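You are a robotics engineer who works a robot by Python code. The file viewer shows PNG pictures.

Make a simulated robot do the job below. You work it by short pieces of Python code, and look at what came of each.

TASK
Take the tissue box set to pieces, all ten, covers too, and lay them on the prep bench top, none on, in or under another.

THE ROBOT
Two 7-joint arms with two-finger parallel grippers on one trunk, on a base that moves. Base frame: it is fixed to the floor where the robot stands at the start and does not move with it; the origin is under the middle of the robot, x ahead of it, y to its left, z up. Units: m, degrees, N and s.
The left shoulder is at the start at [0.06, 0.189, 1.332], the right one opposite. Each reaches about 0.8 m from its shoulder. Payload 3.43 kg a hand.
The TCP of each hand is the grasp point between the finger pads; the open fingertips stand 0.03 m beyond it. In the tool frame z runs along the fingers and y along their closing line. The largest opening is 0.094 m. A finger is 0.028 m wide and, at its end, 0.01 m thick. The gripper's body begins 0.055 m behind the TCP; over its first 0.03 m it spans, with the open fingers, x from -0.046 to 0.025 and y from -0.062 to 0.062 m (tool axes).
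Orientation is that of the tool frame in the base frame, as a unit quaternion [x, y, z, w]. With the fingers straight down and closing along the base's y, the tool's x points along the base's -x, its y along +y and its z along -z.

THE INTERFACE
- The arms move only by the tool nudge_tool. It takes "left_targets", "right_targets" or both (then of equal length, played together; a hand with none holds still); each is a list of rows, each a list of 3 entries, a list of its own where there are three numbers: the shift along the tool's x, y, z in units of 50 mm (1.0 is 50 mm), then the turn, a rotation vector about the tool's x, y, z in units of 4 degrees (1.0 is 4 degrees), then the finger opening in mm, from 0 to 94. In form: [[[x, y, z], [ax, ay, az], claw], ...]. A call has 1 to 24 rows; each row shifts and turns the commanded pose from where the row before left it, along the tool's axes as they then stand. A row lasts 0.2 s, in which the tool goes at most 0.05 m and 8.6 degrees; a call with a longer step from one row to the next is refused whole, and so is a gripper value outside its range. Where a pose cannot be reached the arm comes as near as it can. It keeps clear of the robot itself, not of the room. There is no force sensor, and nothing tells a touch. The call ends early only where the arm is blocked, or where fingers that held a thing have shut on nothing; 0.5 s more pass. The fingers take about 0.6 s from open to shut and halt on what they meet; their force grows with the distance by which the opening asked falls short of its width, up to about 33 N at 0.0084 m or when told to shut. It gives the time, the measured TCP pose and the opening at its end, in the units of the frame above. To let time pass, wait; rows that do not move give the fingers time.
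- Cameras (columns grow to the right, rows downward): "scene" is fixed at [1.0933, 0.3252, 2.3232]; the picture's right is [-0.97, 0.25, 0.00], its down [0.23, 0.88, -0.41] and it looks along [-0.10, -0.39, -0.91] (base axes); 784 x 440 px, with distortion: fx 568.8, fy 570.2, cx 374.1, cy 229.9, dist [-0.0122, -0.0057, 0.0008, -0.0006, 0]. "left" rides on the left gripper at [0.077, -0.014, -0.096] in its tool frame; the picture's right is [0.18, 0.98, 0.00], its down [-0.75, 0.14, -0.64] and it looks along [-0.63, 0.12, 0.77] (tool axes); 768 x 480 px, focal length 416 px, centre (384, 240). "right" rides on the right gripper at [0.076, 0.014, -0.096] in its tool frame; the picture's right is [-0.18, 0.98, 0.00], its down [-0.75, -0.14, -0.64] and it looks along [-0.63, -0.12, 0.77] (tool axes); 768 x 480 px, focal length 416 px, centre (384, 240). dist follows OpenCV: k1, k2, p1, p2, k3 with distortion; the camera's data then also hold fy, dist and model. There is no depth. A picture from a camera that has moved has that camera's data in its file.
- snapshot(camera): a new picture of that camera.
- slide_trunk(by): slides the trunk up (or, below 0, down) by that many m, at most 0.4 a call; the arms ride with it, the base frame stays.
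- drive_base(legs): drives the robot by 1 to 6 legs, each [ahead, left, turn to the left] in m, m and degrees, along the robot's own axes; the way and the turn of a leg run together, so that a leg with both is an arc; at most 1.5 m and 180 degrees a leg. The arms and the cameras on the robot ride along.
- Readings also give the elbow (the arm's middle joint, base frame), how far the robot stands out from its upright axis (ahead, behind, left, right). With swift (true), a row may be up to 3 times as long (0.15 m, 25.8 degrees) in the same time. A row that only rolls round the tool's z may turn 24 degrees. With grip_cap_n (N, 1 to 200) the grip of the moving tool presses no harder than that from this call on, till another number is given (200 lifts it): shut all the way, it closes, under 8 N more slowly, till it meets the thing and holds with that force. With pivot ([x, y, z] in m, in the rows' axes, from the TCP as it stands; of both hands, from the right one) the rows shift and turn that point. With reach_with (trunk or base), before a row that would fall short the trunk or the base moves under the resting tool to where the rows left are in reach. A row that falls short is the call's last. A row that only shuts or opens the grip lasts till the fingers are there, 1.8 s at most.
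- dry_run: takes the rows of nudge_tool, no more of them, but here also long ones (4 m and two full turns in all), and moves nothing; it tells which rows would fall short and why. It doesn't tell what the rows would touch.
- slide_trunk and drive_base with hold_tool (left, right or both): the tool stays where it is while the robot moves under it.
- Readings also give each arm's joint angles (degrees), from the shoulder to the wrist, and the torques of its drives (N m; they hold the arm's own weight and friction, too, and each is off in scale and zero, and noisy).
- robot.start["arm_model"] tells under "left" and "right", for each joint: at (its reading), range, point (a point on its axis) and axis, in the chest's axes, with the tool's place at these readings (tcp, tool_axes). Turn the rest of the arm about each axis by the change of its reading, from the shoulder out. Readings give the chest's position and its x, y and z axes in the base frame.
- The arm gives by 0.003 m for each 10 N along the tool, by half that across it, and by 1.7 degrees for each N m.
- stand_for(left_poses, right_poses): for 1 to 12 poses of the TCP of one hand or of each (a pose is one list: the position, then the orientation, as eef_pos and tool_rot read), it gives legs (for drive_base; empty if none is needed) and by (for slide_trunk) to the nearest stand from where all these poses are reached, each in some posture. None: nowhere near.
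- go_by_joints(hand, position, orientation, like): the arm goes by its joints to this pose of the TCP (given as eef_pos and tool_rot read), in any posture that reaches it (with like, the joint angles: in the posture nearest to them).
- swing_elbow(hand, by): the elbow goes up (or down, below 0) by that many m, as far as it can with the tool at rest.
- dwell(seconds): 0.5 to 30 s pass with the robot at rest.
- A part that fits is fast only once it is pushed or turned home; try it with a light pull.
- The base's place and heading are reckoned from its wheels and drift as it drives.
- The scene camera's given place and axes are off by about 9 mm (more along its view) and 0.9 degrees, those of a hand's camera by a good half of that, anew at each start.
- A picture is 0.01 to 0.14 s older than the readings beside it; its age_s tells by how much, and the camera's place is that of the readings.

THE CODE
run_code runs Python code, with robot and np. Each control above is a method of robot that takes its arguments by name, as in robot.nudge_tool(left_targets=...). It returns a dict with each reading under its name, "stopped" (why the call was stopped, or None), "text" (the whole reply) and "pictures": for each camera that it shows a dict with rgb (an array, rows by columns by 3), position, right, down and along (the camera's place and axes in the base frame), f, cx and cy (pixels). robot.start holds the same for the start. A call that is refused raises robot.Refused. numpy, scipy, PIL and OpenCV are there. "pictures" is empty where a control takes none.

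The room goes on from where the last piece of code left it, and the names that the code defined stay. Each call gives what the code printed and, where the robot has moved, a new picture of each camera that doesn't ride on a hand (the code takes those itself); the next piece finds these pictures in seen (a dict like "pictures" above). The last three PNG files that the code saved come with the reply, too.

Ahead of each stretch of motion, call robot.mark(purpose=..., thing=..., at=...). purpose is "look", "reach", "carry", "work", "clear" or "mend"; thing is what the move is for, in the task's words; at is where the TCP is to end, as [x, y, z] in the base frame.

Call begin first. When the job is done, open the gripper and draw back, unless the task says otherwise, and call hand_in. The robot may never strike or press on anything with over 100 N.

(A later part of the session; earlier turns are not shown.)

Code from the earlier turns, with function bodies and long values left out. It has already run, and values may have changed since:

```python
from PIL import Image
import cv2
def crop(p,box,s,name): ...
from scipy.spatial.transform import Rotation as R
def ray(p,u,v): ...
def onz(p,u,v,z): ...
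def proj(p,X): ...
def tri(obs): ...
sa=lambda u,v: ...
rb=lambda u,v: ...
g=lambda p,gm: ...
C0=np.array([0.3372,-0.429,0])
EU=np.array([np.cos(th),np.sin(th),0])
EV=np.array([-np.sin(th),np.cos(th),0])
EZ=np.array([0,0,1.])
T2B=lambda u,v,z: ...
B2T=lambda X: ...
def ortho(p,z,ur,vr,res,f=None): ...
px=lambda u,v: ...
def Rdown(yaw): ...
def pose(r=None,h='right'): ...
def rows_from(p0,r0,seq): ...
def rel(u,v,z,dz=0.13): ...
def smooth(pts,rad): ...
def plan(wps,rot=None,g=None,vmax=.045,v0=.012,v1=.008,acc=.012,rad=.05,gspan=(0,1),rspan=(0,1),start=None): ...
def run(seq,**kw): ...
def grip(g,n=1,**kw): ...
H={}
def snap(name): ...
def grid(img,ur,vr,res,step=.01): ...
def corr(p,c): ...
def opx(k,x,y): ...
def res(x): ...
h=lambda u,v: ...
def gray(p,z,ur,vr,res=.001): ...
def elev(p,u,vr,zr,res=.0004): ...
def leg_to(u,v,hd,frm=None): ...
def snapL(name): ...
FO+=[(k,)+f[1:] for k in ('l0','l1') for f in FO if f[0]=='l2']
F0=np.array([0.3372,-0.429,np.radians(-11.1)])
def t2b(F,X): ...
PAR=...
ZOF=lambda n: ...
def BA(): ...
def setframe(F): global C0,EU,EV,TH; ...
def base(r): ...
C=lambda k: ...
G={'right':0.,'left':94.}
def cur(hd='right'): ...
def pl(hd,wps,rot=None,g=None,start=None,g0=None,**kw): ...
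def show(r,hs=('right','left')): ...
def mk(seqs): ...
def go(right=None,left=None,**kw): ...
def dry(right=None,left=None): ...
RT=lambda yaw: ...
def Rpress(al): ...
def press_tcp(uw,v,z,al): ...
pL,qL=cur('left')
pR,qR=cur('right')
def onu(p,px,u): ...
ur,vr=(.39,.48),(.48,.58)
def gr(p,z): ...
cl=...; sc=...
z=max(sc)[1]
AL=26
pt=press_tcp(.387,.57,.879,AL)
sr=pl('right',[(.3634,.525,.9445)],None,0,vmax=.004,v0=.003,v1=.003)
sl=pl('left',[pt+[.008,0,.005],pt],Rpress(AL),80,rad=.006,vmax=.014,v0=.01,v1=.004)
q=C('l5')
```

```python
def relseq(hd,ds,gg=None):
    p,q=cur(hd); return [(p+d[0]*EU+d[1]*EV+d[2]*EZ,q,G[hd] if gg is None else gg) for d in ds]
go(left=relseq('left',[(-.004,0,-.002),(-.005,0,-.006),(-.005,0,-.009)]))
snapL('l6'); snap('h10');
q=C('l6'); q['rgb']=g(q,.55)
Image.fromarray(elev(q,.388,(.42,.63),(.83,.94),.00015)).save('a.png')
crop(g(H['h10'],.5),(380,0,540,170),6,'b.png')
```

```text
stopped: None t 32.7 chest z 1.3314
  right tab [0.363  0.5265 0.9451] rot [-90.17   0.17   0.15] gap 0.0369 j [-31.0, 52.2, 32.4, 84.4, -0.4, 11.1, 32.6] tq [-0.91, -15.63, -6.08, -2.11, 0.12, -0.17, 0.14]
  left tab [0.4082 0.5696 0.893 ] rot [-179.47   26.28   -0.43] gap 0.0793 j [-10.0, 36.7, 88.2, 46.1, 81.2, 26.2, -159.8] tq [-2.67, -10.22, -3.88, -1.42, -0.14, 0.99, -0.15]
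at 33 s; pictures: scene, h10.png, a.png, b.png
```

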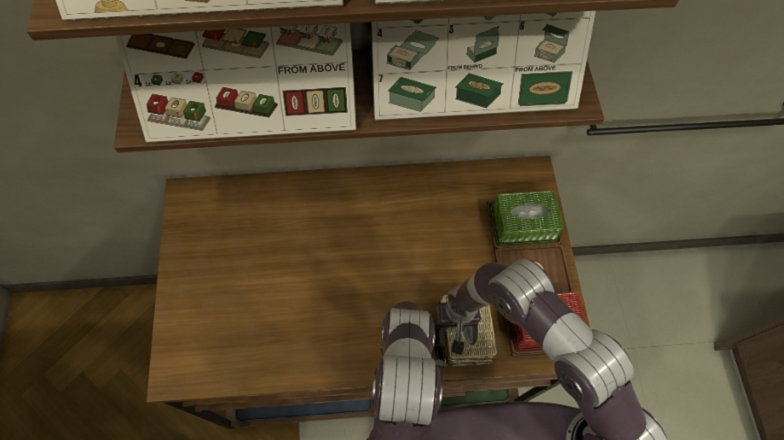

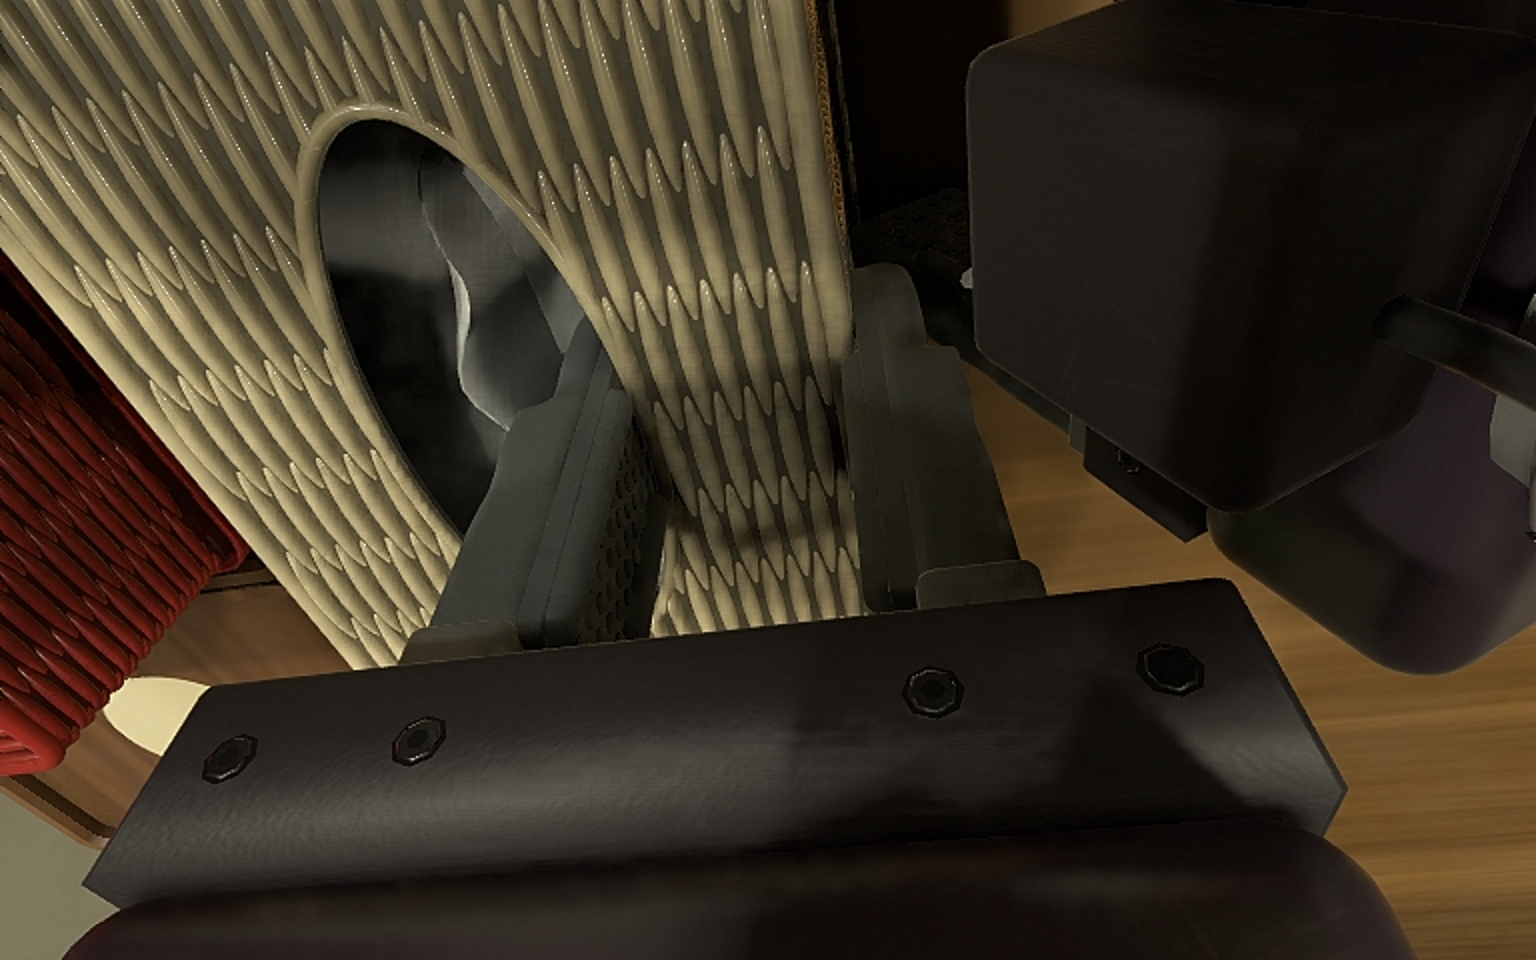

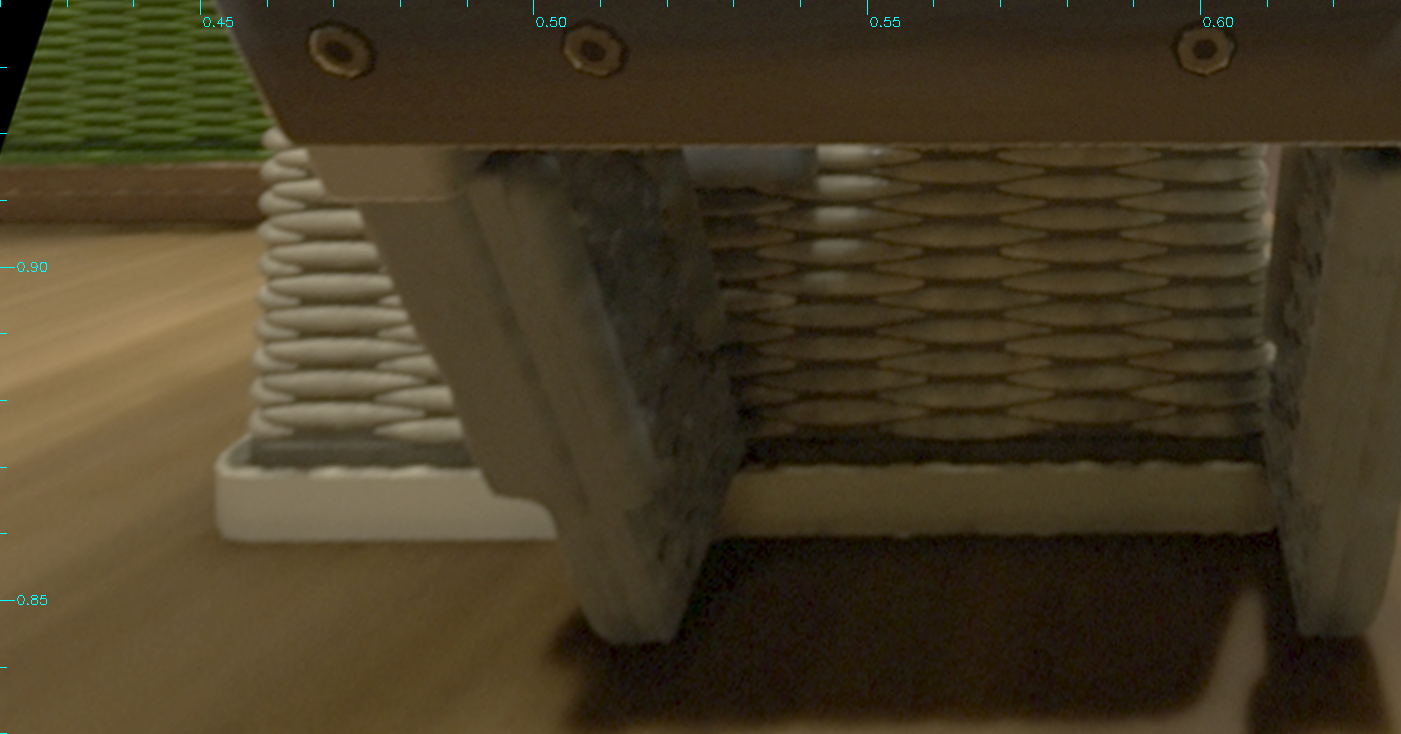

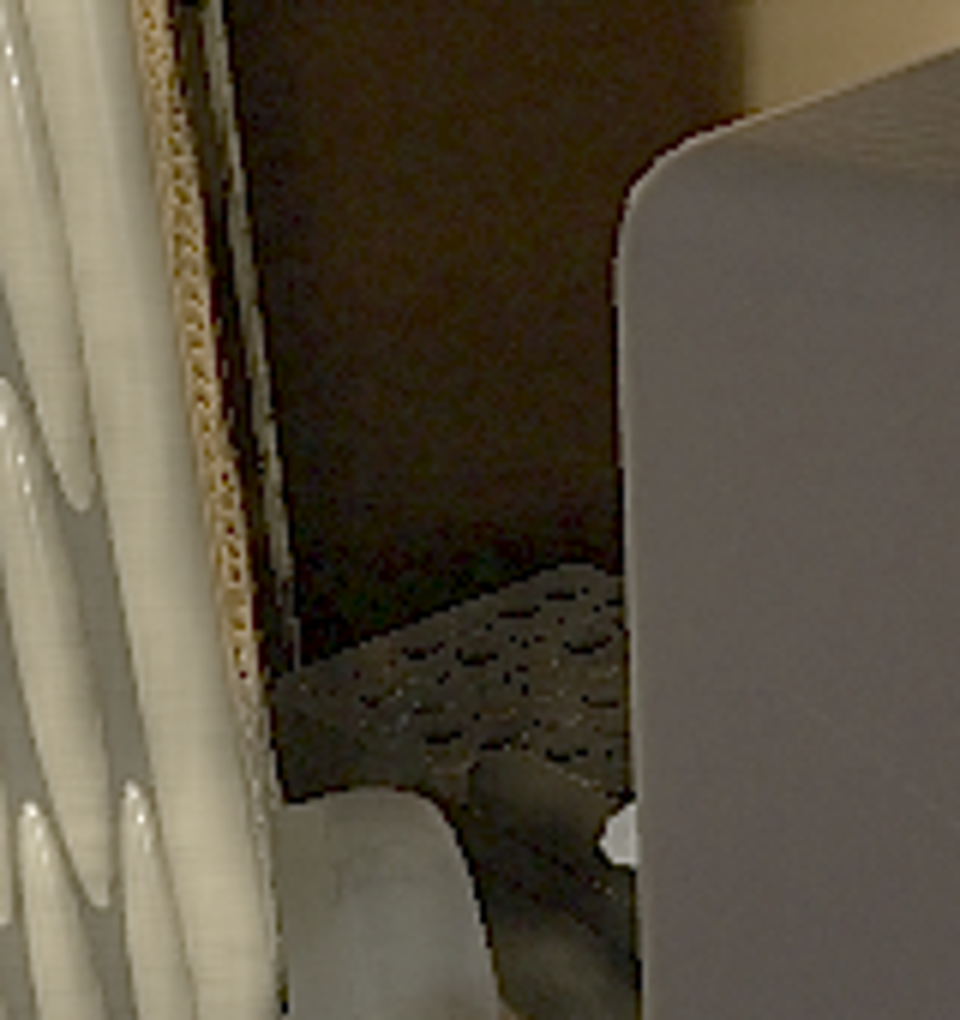

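```python
robot.mark(purpose='work',thing='cream cover',at=list(T2B(.363,.526,.967)))
go(right=relseq('right',[(0,0,z) for z in (.003,.006,.009,.013,.017,.022)]))
snapL('l7'); snap('h11');
q=C('l7'); q['rgb']=g(q,.55)
Image.fromarray(elev(q,.387,(.42,.63),(.83,.94),.00015)).save('a.png')
```

```text
stopped: None t 34.2 chest z 1.3314
  right tab [0.3654 0.5255 0.9677] rot [-90.17  -0.24   0.1 ] gap 0.0369 j [-31.1, 48.3, 32.0, 86.9, 0.5, 12.7, 32.0] tq [0.36, -15.38, -6.34, -2.23, -0.01, 0.14, 0.11]
  left tab [0.4084 0.5694 0.8936] rot [-179.75   26.53   -0.27] gap 0.0793 j [-10.1, 36.8, 88.1, 46.0, 81.2, 26.4, -159.9] tq [-1.02, -9.74, -3.68, -1.12, -0.16, 0.42, -0.07]
at 34 s; pictures: scene, l7.png, h11.png, a.png
```

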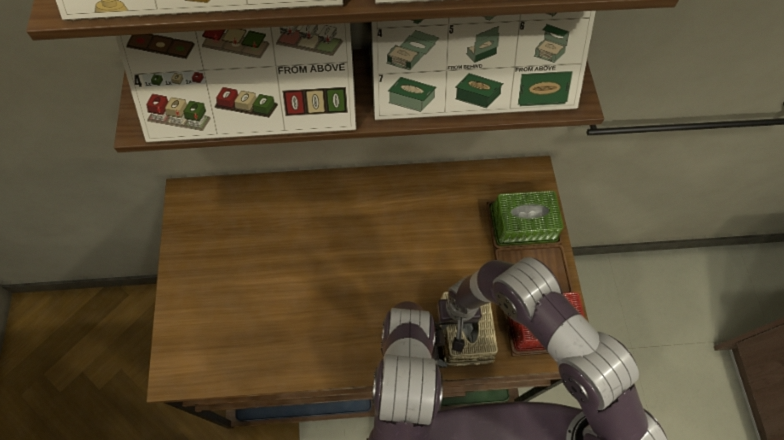

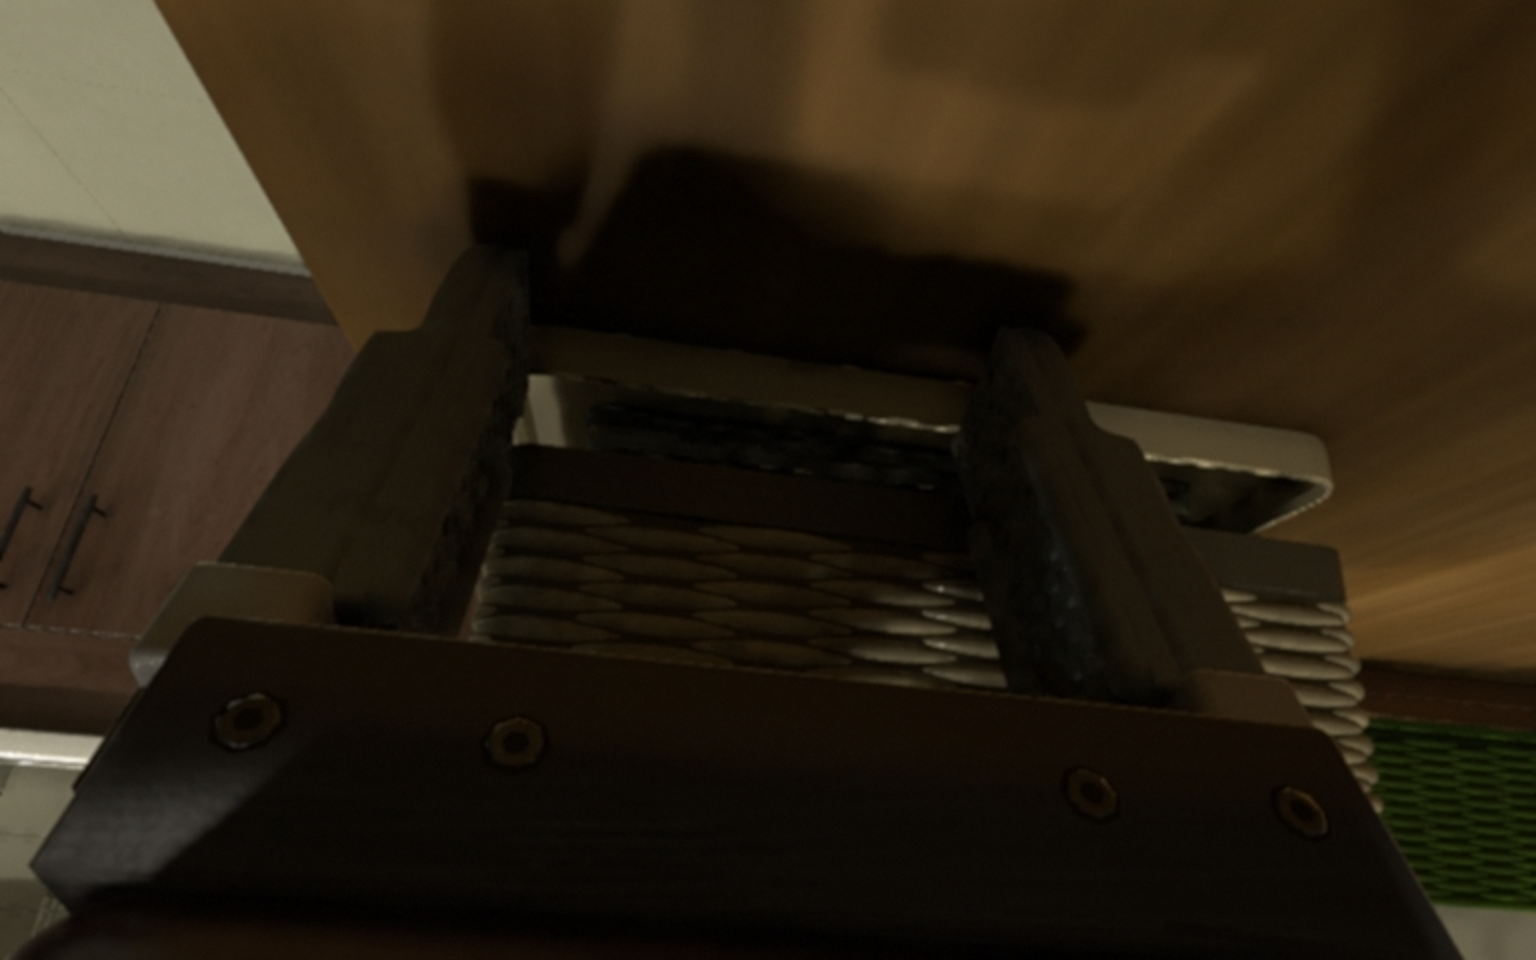

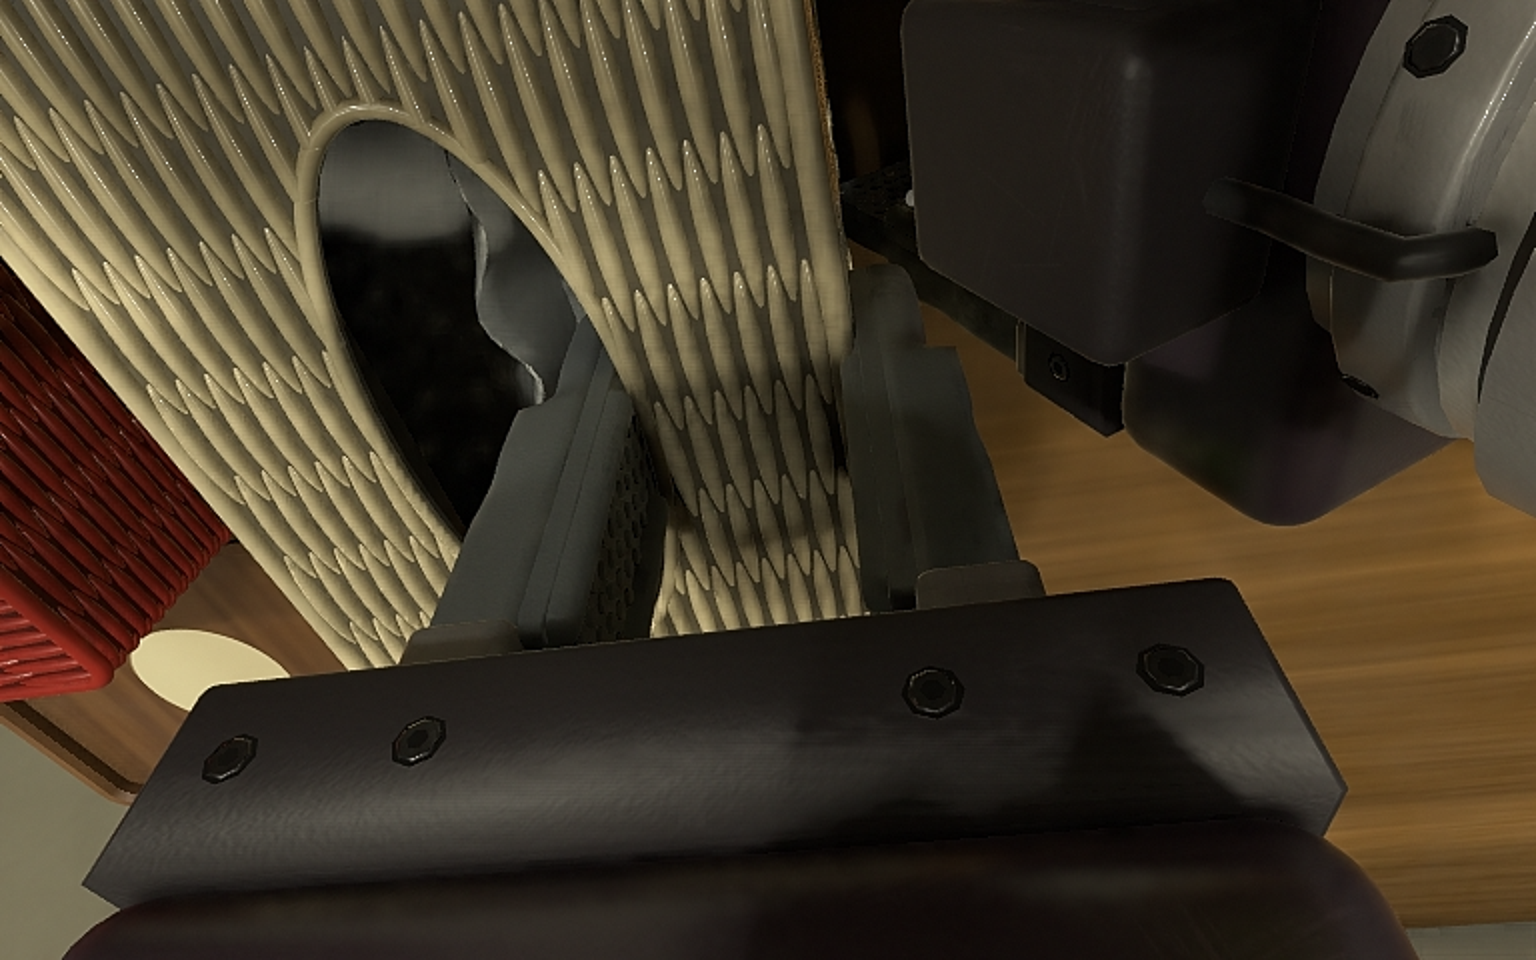

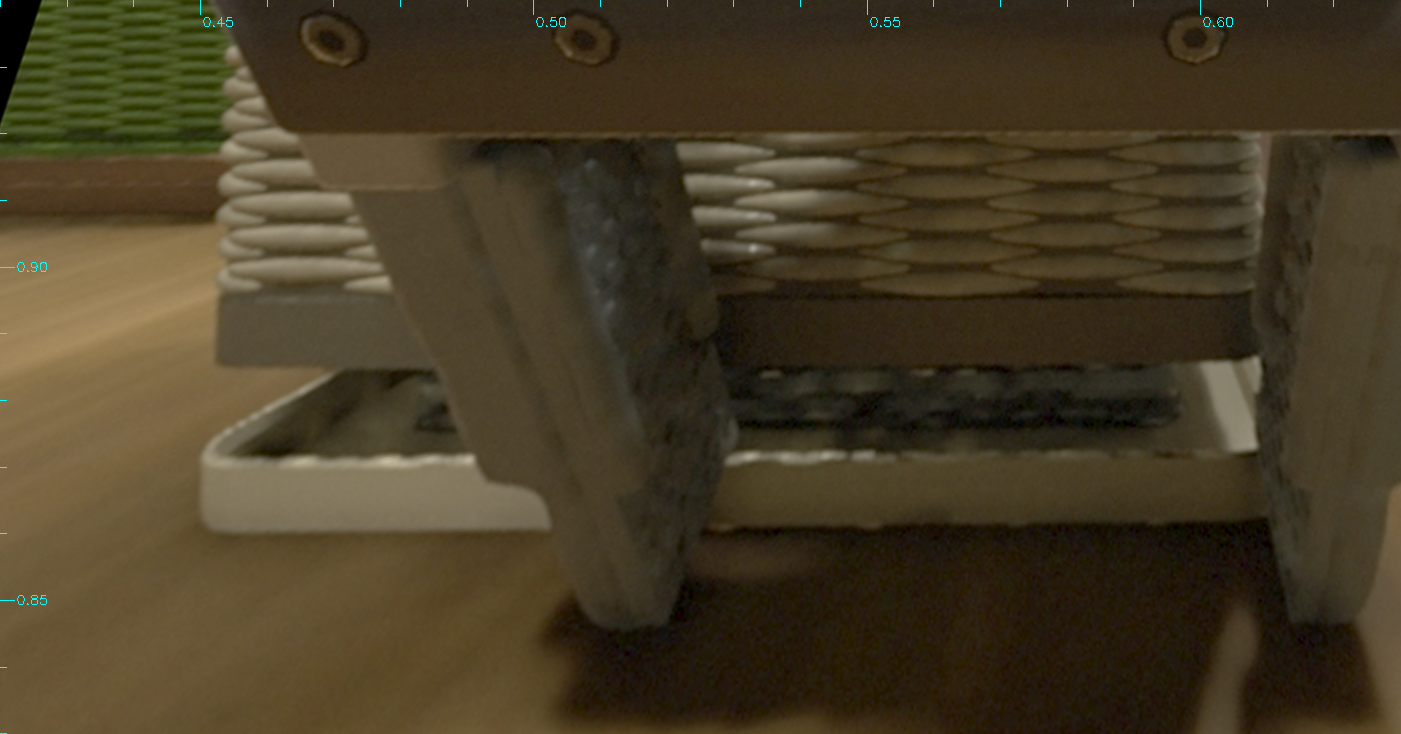

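```python
robot.mark(purpose='carry',thing='cream cover',at=list(T2B(.365,.325,.943)))
sr=pl('right',[(.364,.5255,1.045),(.365,.325,1.045),(.365,.325,.943)],RT(-90),0,rad=[.02,.025],vmax=.04,v1=.004,acc=.01)
sl=pl('left',[(.445,.569,.925),(.48,.54,.99)],RT(-90),94,rad=.03,rspan=(.15,1),gspan=(.3,1))
print(len(sr),len(sl))
if dry(right=sr,left=sl): go(right=sr,left=sl)
snapL('l8'); snap('h12');
```

```text
12 22
22 rows: every row is in reach
stopped: None t 39.3 chest z 1.3325
  right tab [0.3666 0.3239 0.9417] rot [-89.76  -0.08   0.09] gap 0.0369 j [-20.0, 94.1, 0.5, 30.1, 0.1, 55.4, 20.9] tq [0.48, -20.14, -7.29, -4.76, -0.1, -0.24, 0.07]
  left tab [0.4791 0.5402 0.9913] rot [-90.01  -0.42  -0.22] gap 0.0939 j [-13.2, 48.4, 18.7, 112.5, 108.1, -0.5, -96.1] tq [-0.89, -11.54, -5.16, 0.11, -0.33, -0.1, -0.04]
at 39 s; pictures: scene, l8.png, h12.png
```

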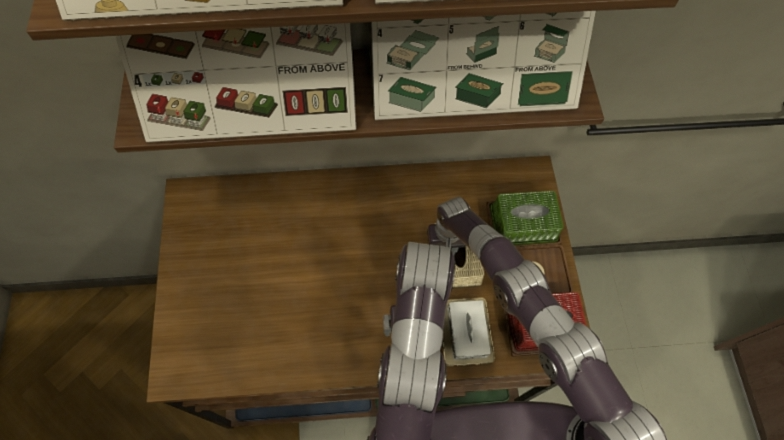

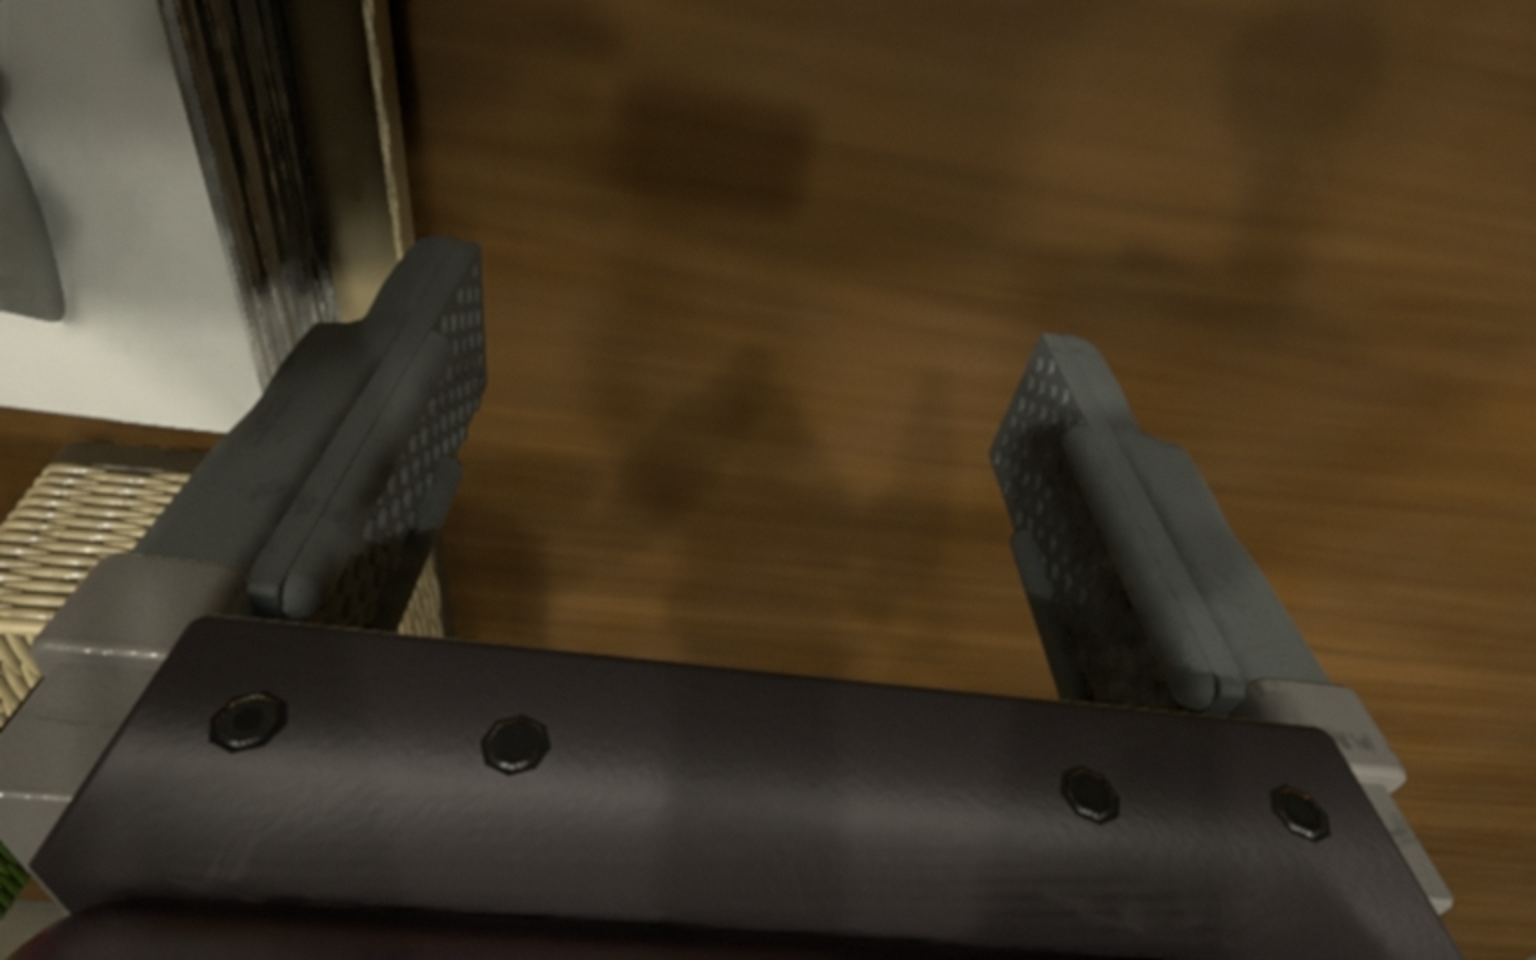

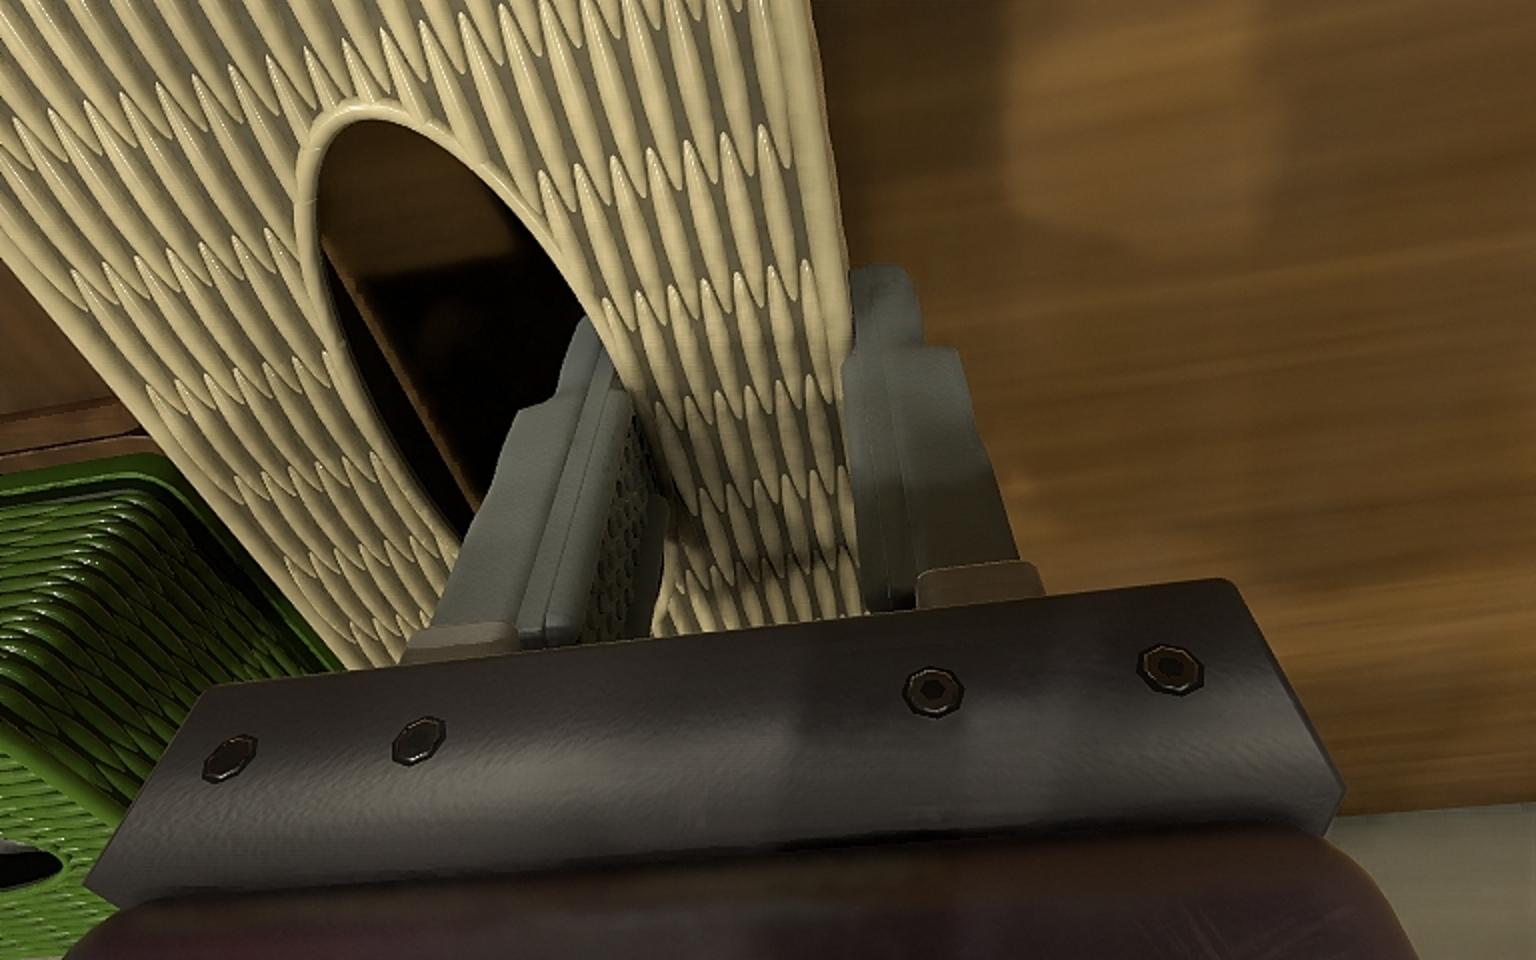

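```python
def scene(name=None):
    p=corr(robot.snapshot(camera='scene')['pictures']['scene'],PAR['s']); return p
T0=lambda u,v,z:t2b(F0,[u,v,z])
S2=scene()
ur,vr=(.22,.42),(.42,.64)
Image.fromarray(np.hstack([grid(ortho(S2,.913,ur,vr,.0003,f=T0),ur,vr,.0003),grid(ortho(C('l8'),.915,ur,vr,.0003),ur,vr,.0003)])).save('a.png')
print('pack bottom edge',[B2T(onz(C('l8'),*h(*o),.8615)) for o in [(283,0),(335,310)]])
for z in (.91,.915,.92): print(z,'top edge',[B2T(onz(C('l8'),*h(*o),z)) for o in [(160,0),(262,390),(0,405),(220,433)]])
print('g_of',B2T(onz(C('h12'),*h(63,864),.946)))
```

```text
pack bottom edge [array([0.3639, 0.5579, 0.8615]), array([0.3631, 0.4746, 0.8615])]
0.91 top edge [array([0.3639, 0.5672, 0.91  ]), array([0.364 , 0.4792, 0.91  ]), array([0.2979, 0.4632, 0.91  ]), array([0.3503, 0.4631, 0.91  ])]
0.915 top edge [array([0.3668, 0.5687, 0.915 ]), array([0.3669, 0.4832, 0.915 ]), array([0.3027, 0.4677, 0.915 ]), array([0.3536, 0.4675, 0.915 ])]
0.92 top edge [array([0.3697, 0.5702, 0.92  ]), array([0.3698, 0.4872, 0.92  ]), array([0.3075, 0.4721, 0.92  ]), array([0.3569, 0.472 , 0.92  ])]
g_of [0.1697 0.2252 0.946 ]
at 39 s; pictures: a.png
```

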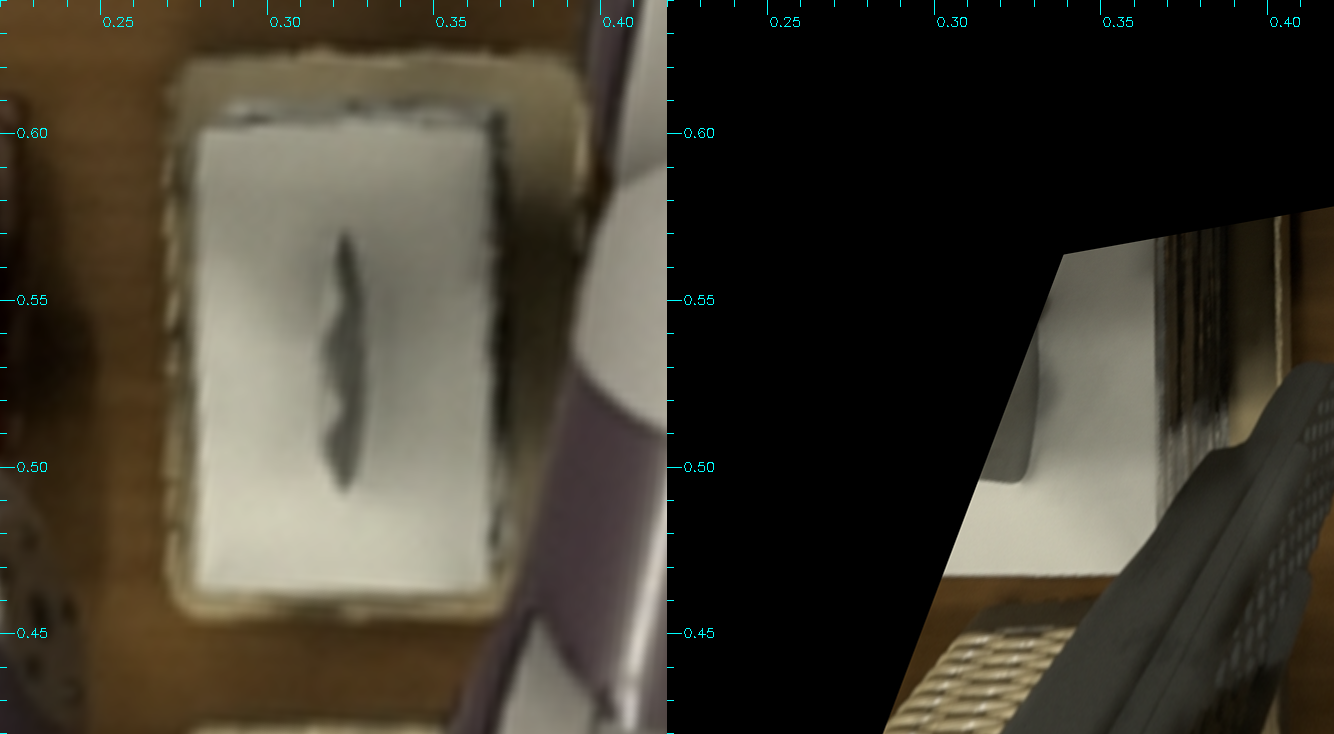

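```python
def Rtilt(yaw,b): return R.from_rotvec(EU*np.radians(-b))*RT(yaw)
print(B2T(C0+Rtilt(0,5).apply([0,0,1])))
for b in (2,3,4,5,6):
    print(b,end=' ');dry(right=[(T2B(.366,.326,.985),RT(-90),50),(T2B(.22,.32,1.0),RT(-45),50),(T2B(.118,.265,.99),Rtilt(0,b),50),(T2B(.118,.265,.958),Rtilt(0,b),50)])
dry(right=[(T2B(.366,.33,.985),RT(-90),50),(T2B(.118,.3,1.0),RT(0),50)],left=[(T2B(.45,.532,.99),RT(-90),94),(T2B(.32,.532,.98),RT(-90),94),(T2B(.32,.532,.91),RT(-90),94),(T2B(.32,.532,.96),RT(-90),94),(T2B(.6,.5,.97),RT(-90),94),(T2B(.94,.53,.95),RT(-90),94),(T2B(.94,.53,.907),RT(-90),94)])
```

```text
[ 0.     -0.0872 -0.9962]
2 4 rows: right hand would fall short: row 4 (row 4: joint 6 at its end (1 is at the shoulder); short by 0.031 m and 0.0 degrees; no clear posture reaches the last pose from here; it does with the base 0.1 m ahead and 0.0 to the left; it does with the tool turned by [-15.0, 2.0, 0.0] degrees about the base axes; with reach_with the robot looks for a place from which the rows are in reach)
3 4 rows: every row is in reach
4 4 rows: every row is in reach
5 4 rows: every row is in reach
6 4 rows: every row is in reach
7 rows: every row is in reach
at 39 s; pictures: scene
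```

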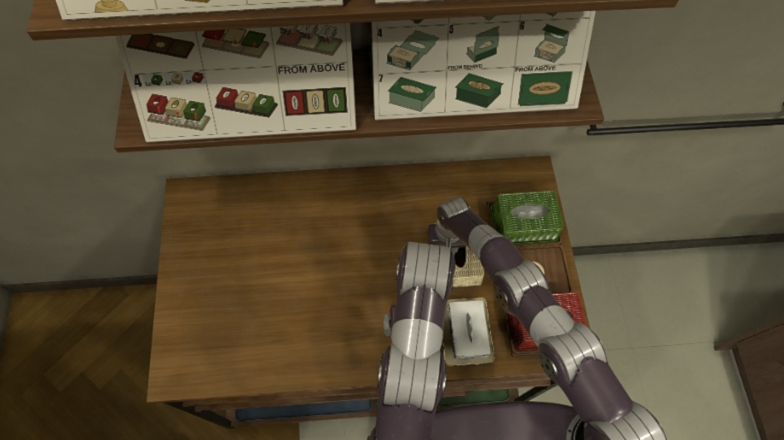

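```python
def setg(hd,gg,**kw):
    r=robot.nudge_tool(**{hd+'_targets':[[[0,0,0],[0,0,0],gg]]},**kw); G[hd]=gg; show(r,(hd,)); return r
def hold(hd,n): p,q=cur(hd); return [(p,q,G[hd])]*n
robot.mark(purpose='clear',thing='cream cover',at=list(T2B(.366,.325,.99)))
setg('right',52)
robot.mark(purpose='reach',thing='tissue pack of the cream box',at=list(T2B(.3205,.532,.91)))
sr=pl('right',[(.366,.326,.995),(.23,.30,1.005),(.118,.269,1.0)],Rtilt(0,5),52,rad=[.025,.06],rspan=(.14,1),v1=.015)
sl=hold('left',7)+pl('left',[(.3205,.532,.975)],RT(-90),94,vmax=.03)
print(len(sr),len(sl))
if dry(right=sr,left=sl): go(right=sr,left=sl)
snapL('l9'); snap('h13');
a=grid(ortho(C('l9'),.91,(.24,.42),(.42,.6),.00025),(.24,.42),(.42,.6),.00025); b=grid(ortho(C('h13'),.946,(.03,.23),(.14,.32),.00025),(.03,.23),(.14,.32),.00025)
Image.fromarray(np.hstack([a[:718],b[:718]])).save('a.png')
```

```text
stopped: None t 39.9 chest z 1.3325
  right tab [0.3664 0.3237 0.9409] rot [-89.76  -0.01  -0.16] gap 0.0519 j [-20.1, 93.4, 1.1, 30.7, -0.1, 54.4, 21.1] tq [-0.06, -21.3, -7.84, -4.88, -0.01, 0.02, 0.1]
17 14
17 rows: left hand would fall short: row 11, 12, 13 (row 11: joint 5 at its end (1 is at the shoulder); short by 0.027 m and 0.0 degrees; no clear posture reaches the last pose from here; it does with the base -0.071 m ahead and -0.071 to the left; it does with the tool turned by [2.0, 15.0, 0.0] degrees about the base axes; with reach_with the robot looks for a place from which the rows are in reach)
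at 40 s; pictures: scene, l9.png, h13.png, a.png
```

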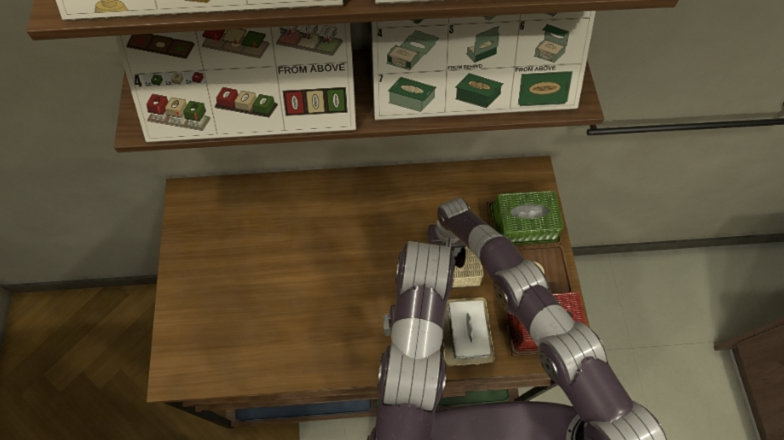

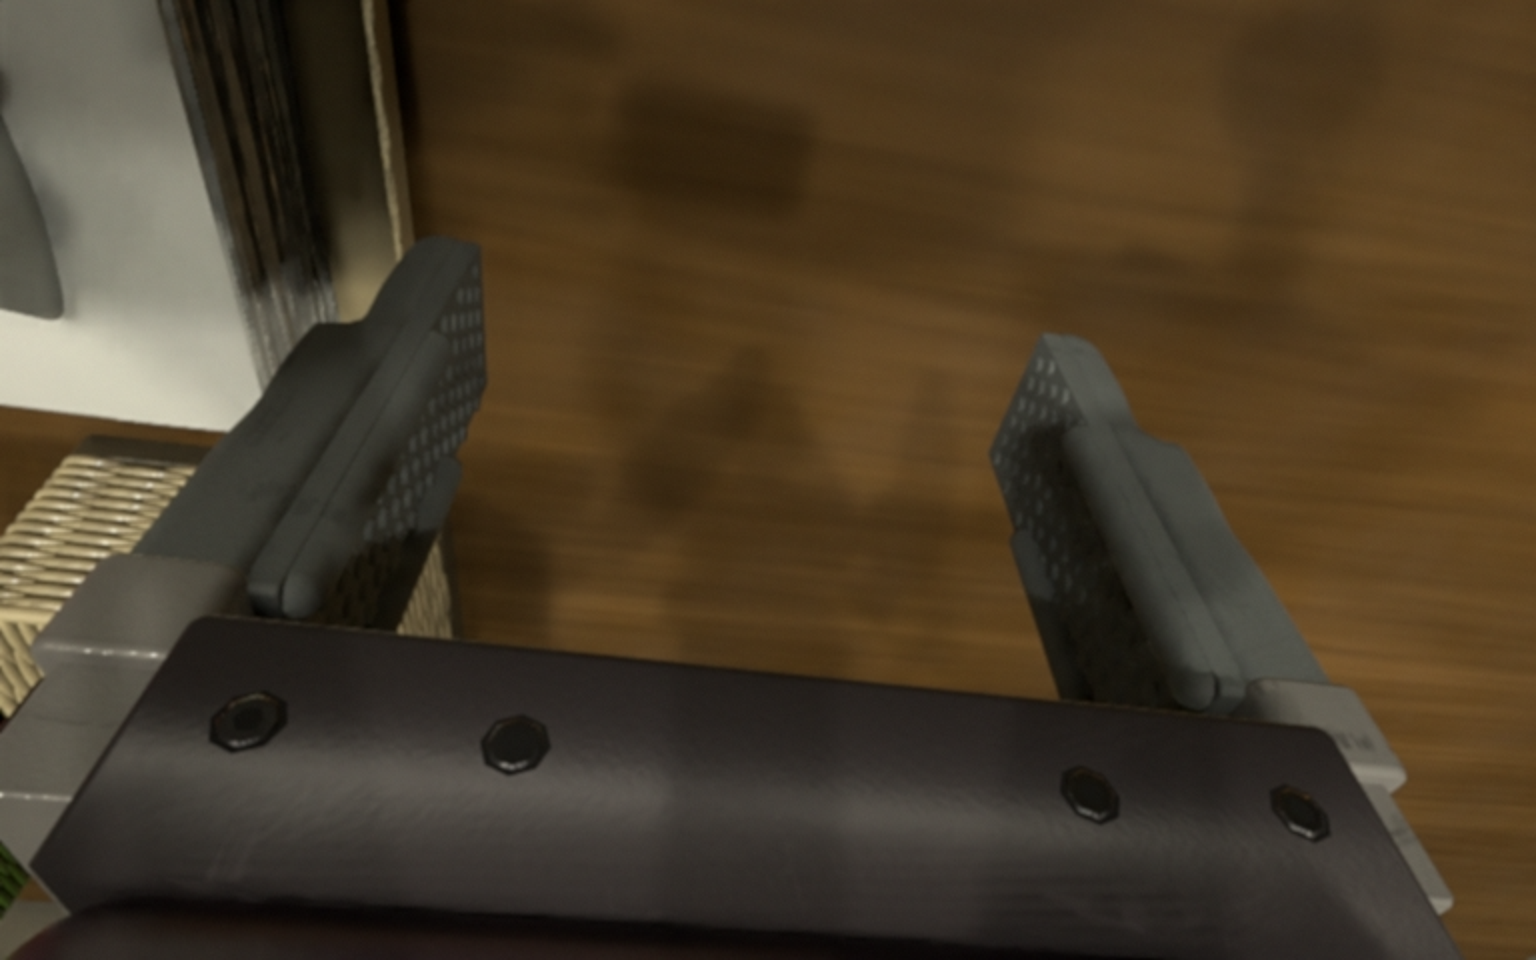

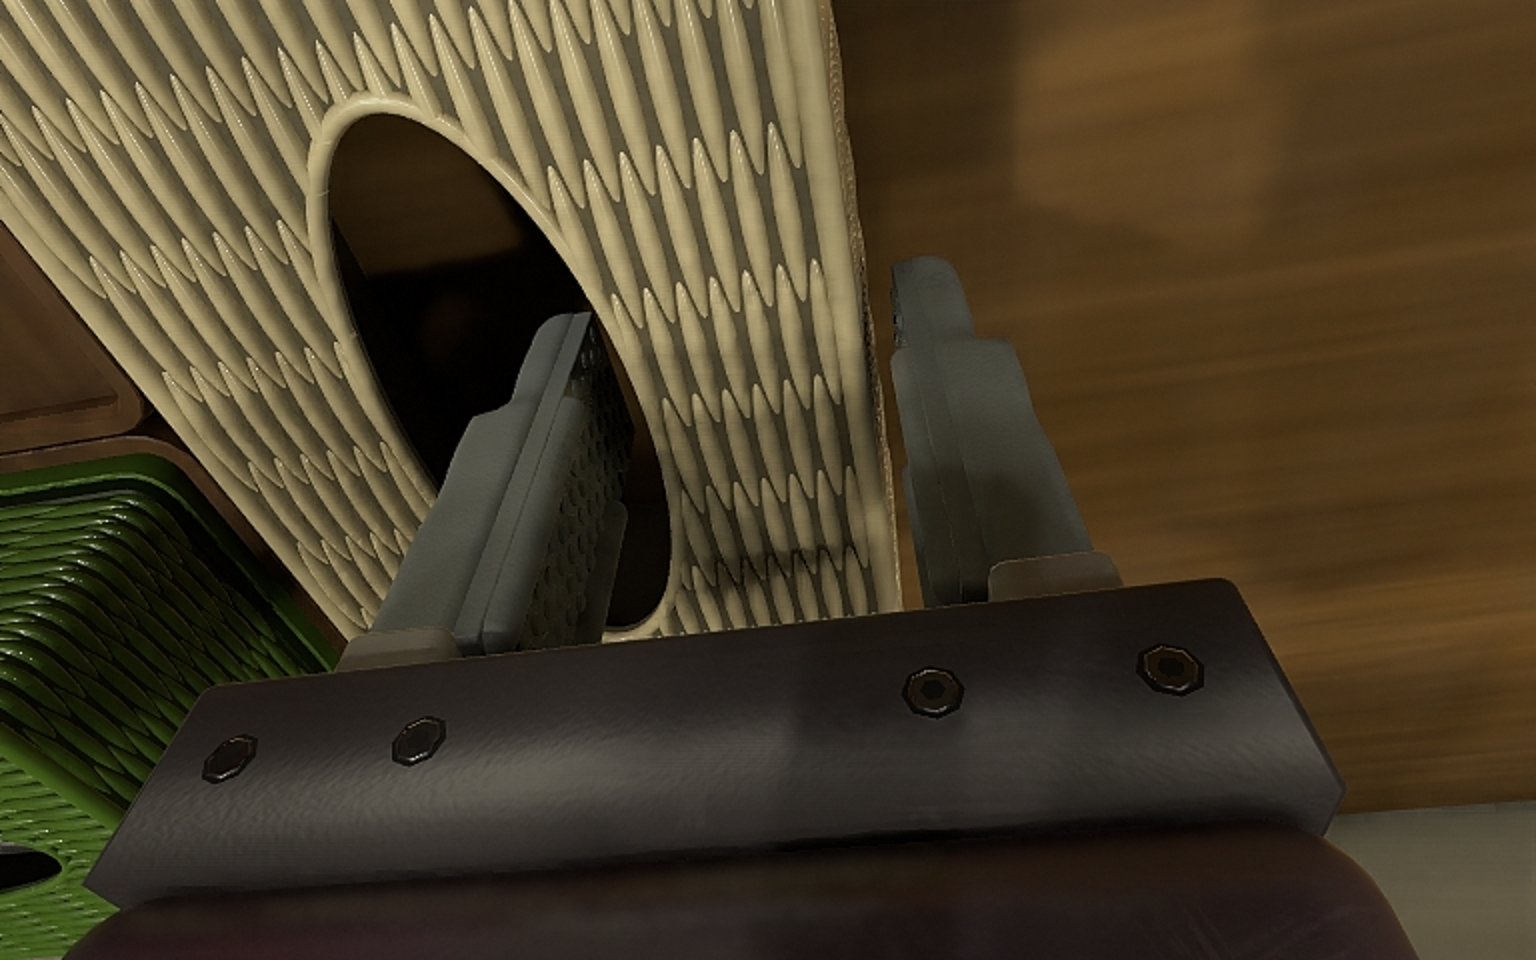

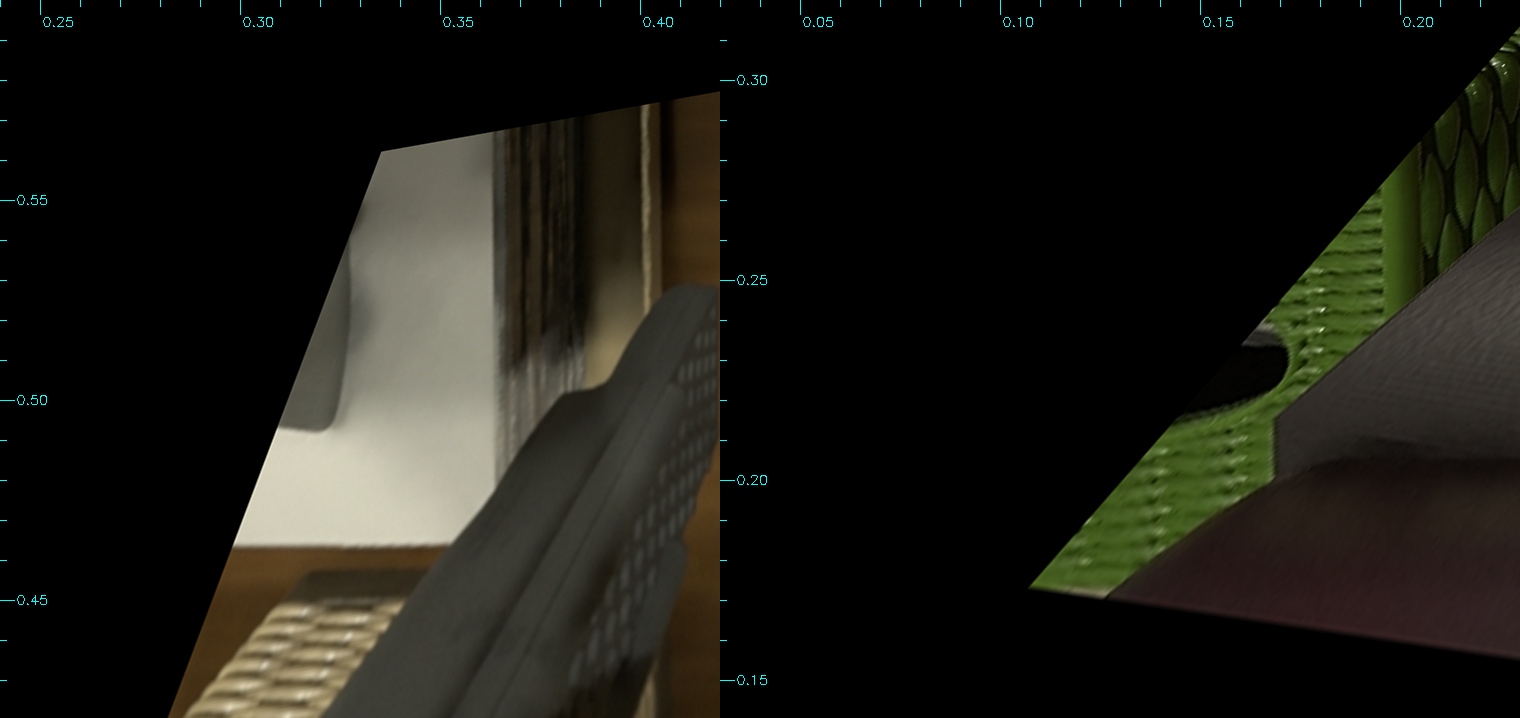

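```python
def lean(seq,axis,deg):
    n=len(seq); return [(p,R.from_rotvec(axis*np.radians(deg)*np.sin(np.pi*((i+1)/n)**.7))*q,gg) for i,(p,q,gg) in enumerate(seq)]
sr=pl('right',[(.366,.326,.995),(.23,.30,1.005),(.12,.271,1.0)],Rtilt(0,5),52,rad=[.025,.06],rspan=(.14,1),v1=.015)
for dg in (4,7,10):
    sl=hold('left',8)+lean(pl('left',[(.3205,.532,.975)],RT(-90),94,vmax=.022),EV,dg)
    if dry(right=sr,left=sl):
        go(right=sr,left=sl)
        snapL('l9'); snap('h13');
        a=grid(ortho(C('l9'),.91,(.24,.42),(.42,.6),.00025),(.24,.42),(.42,.6),.00025); b=grid(ortho(C('h13'),.946,(.03,.23),(.14,.32),.00025),(.03,.23),(.14,.32),.00025)
        Image.fromarray(np.hstack([a[:718],b[:718]])).save('a.png'); break
```

```text
17 rows: every row is in reach
stopped: None t 44.5 chest z 1.3323
  right tab [0.119  0.2734 1.0021] rot [-0.32 -0.07 -4.82] gap 0.0519 j [5.7, 79.8, 2.3, 46.4, 0.4, 46.7, -94.6] tq [0.64, -20.89, -8.03, -5.44, 0.09, 0.04, 0.08]
  left tab [0.3205 0.533  0.974 ] rot [-90.17   0.11   0.4 ] gap 0.0939 j [-36.1, 71.3, -13.5, 111.8, 1.0, 10.6, 33.8] tq [-1.69, -14.2, -5.41, -1.11, -0.37, -0.12, 0.04]
at 45 s; pictures: scene, l9.png, h13.png, a.png
```

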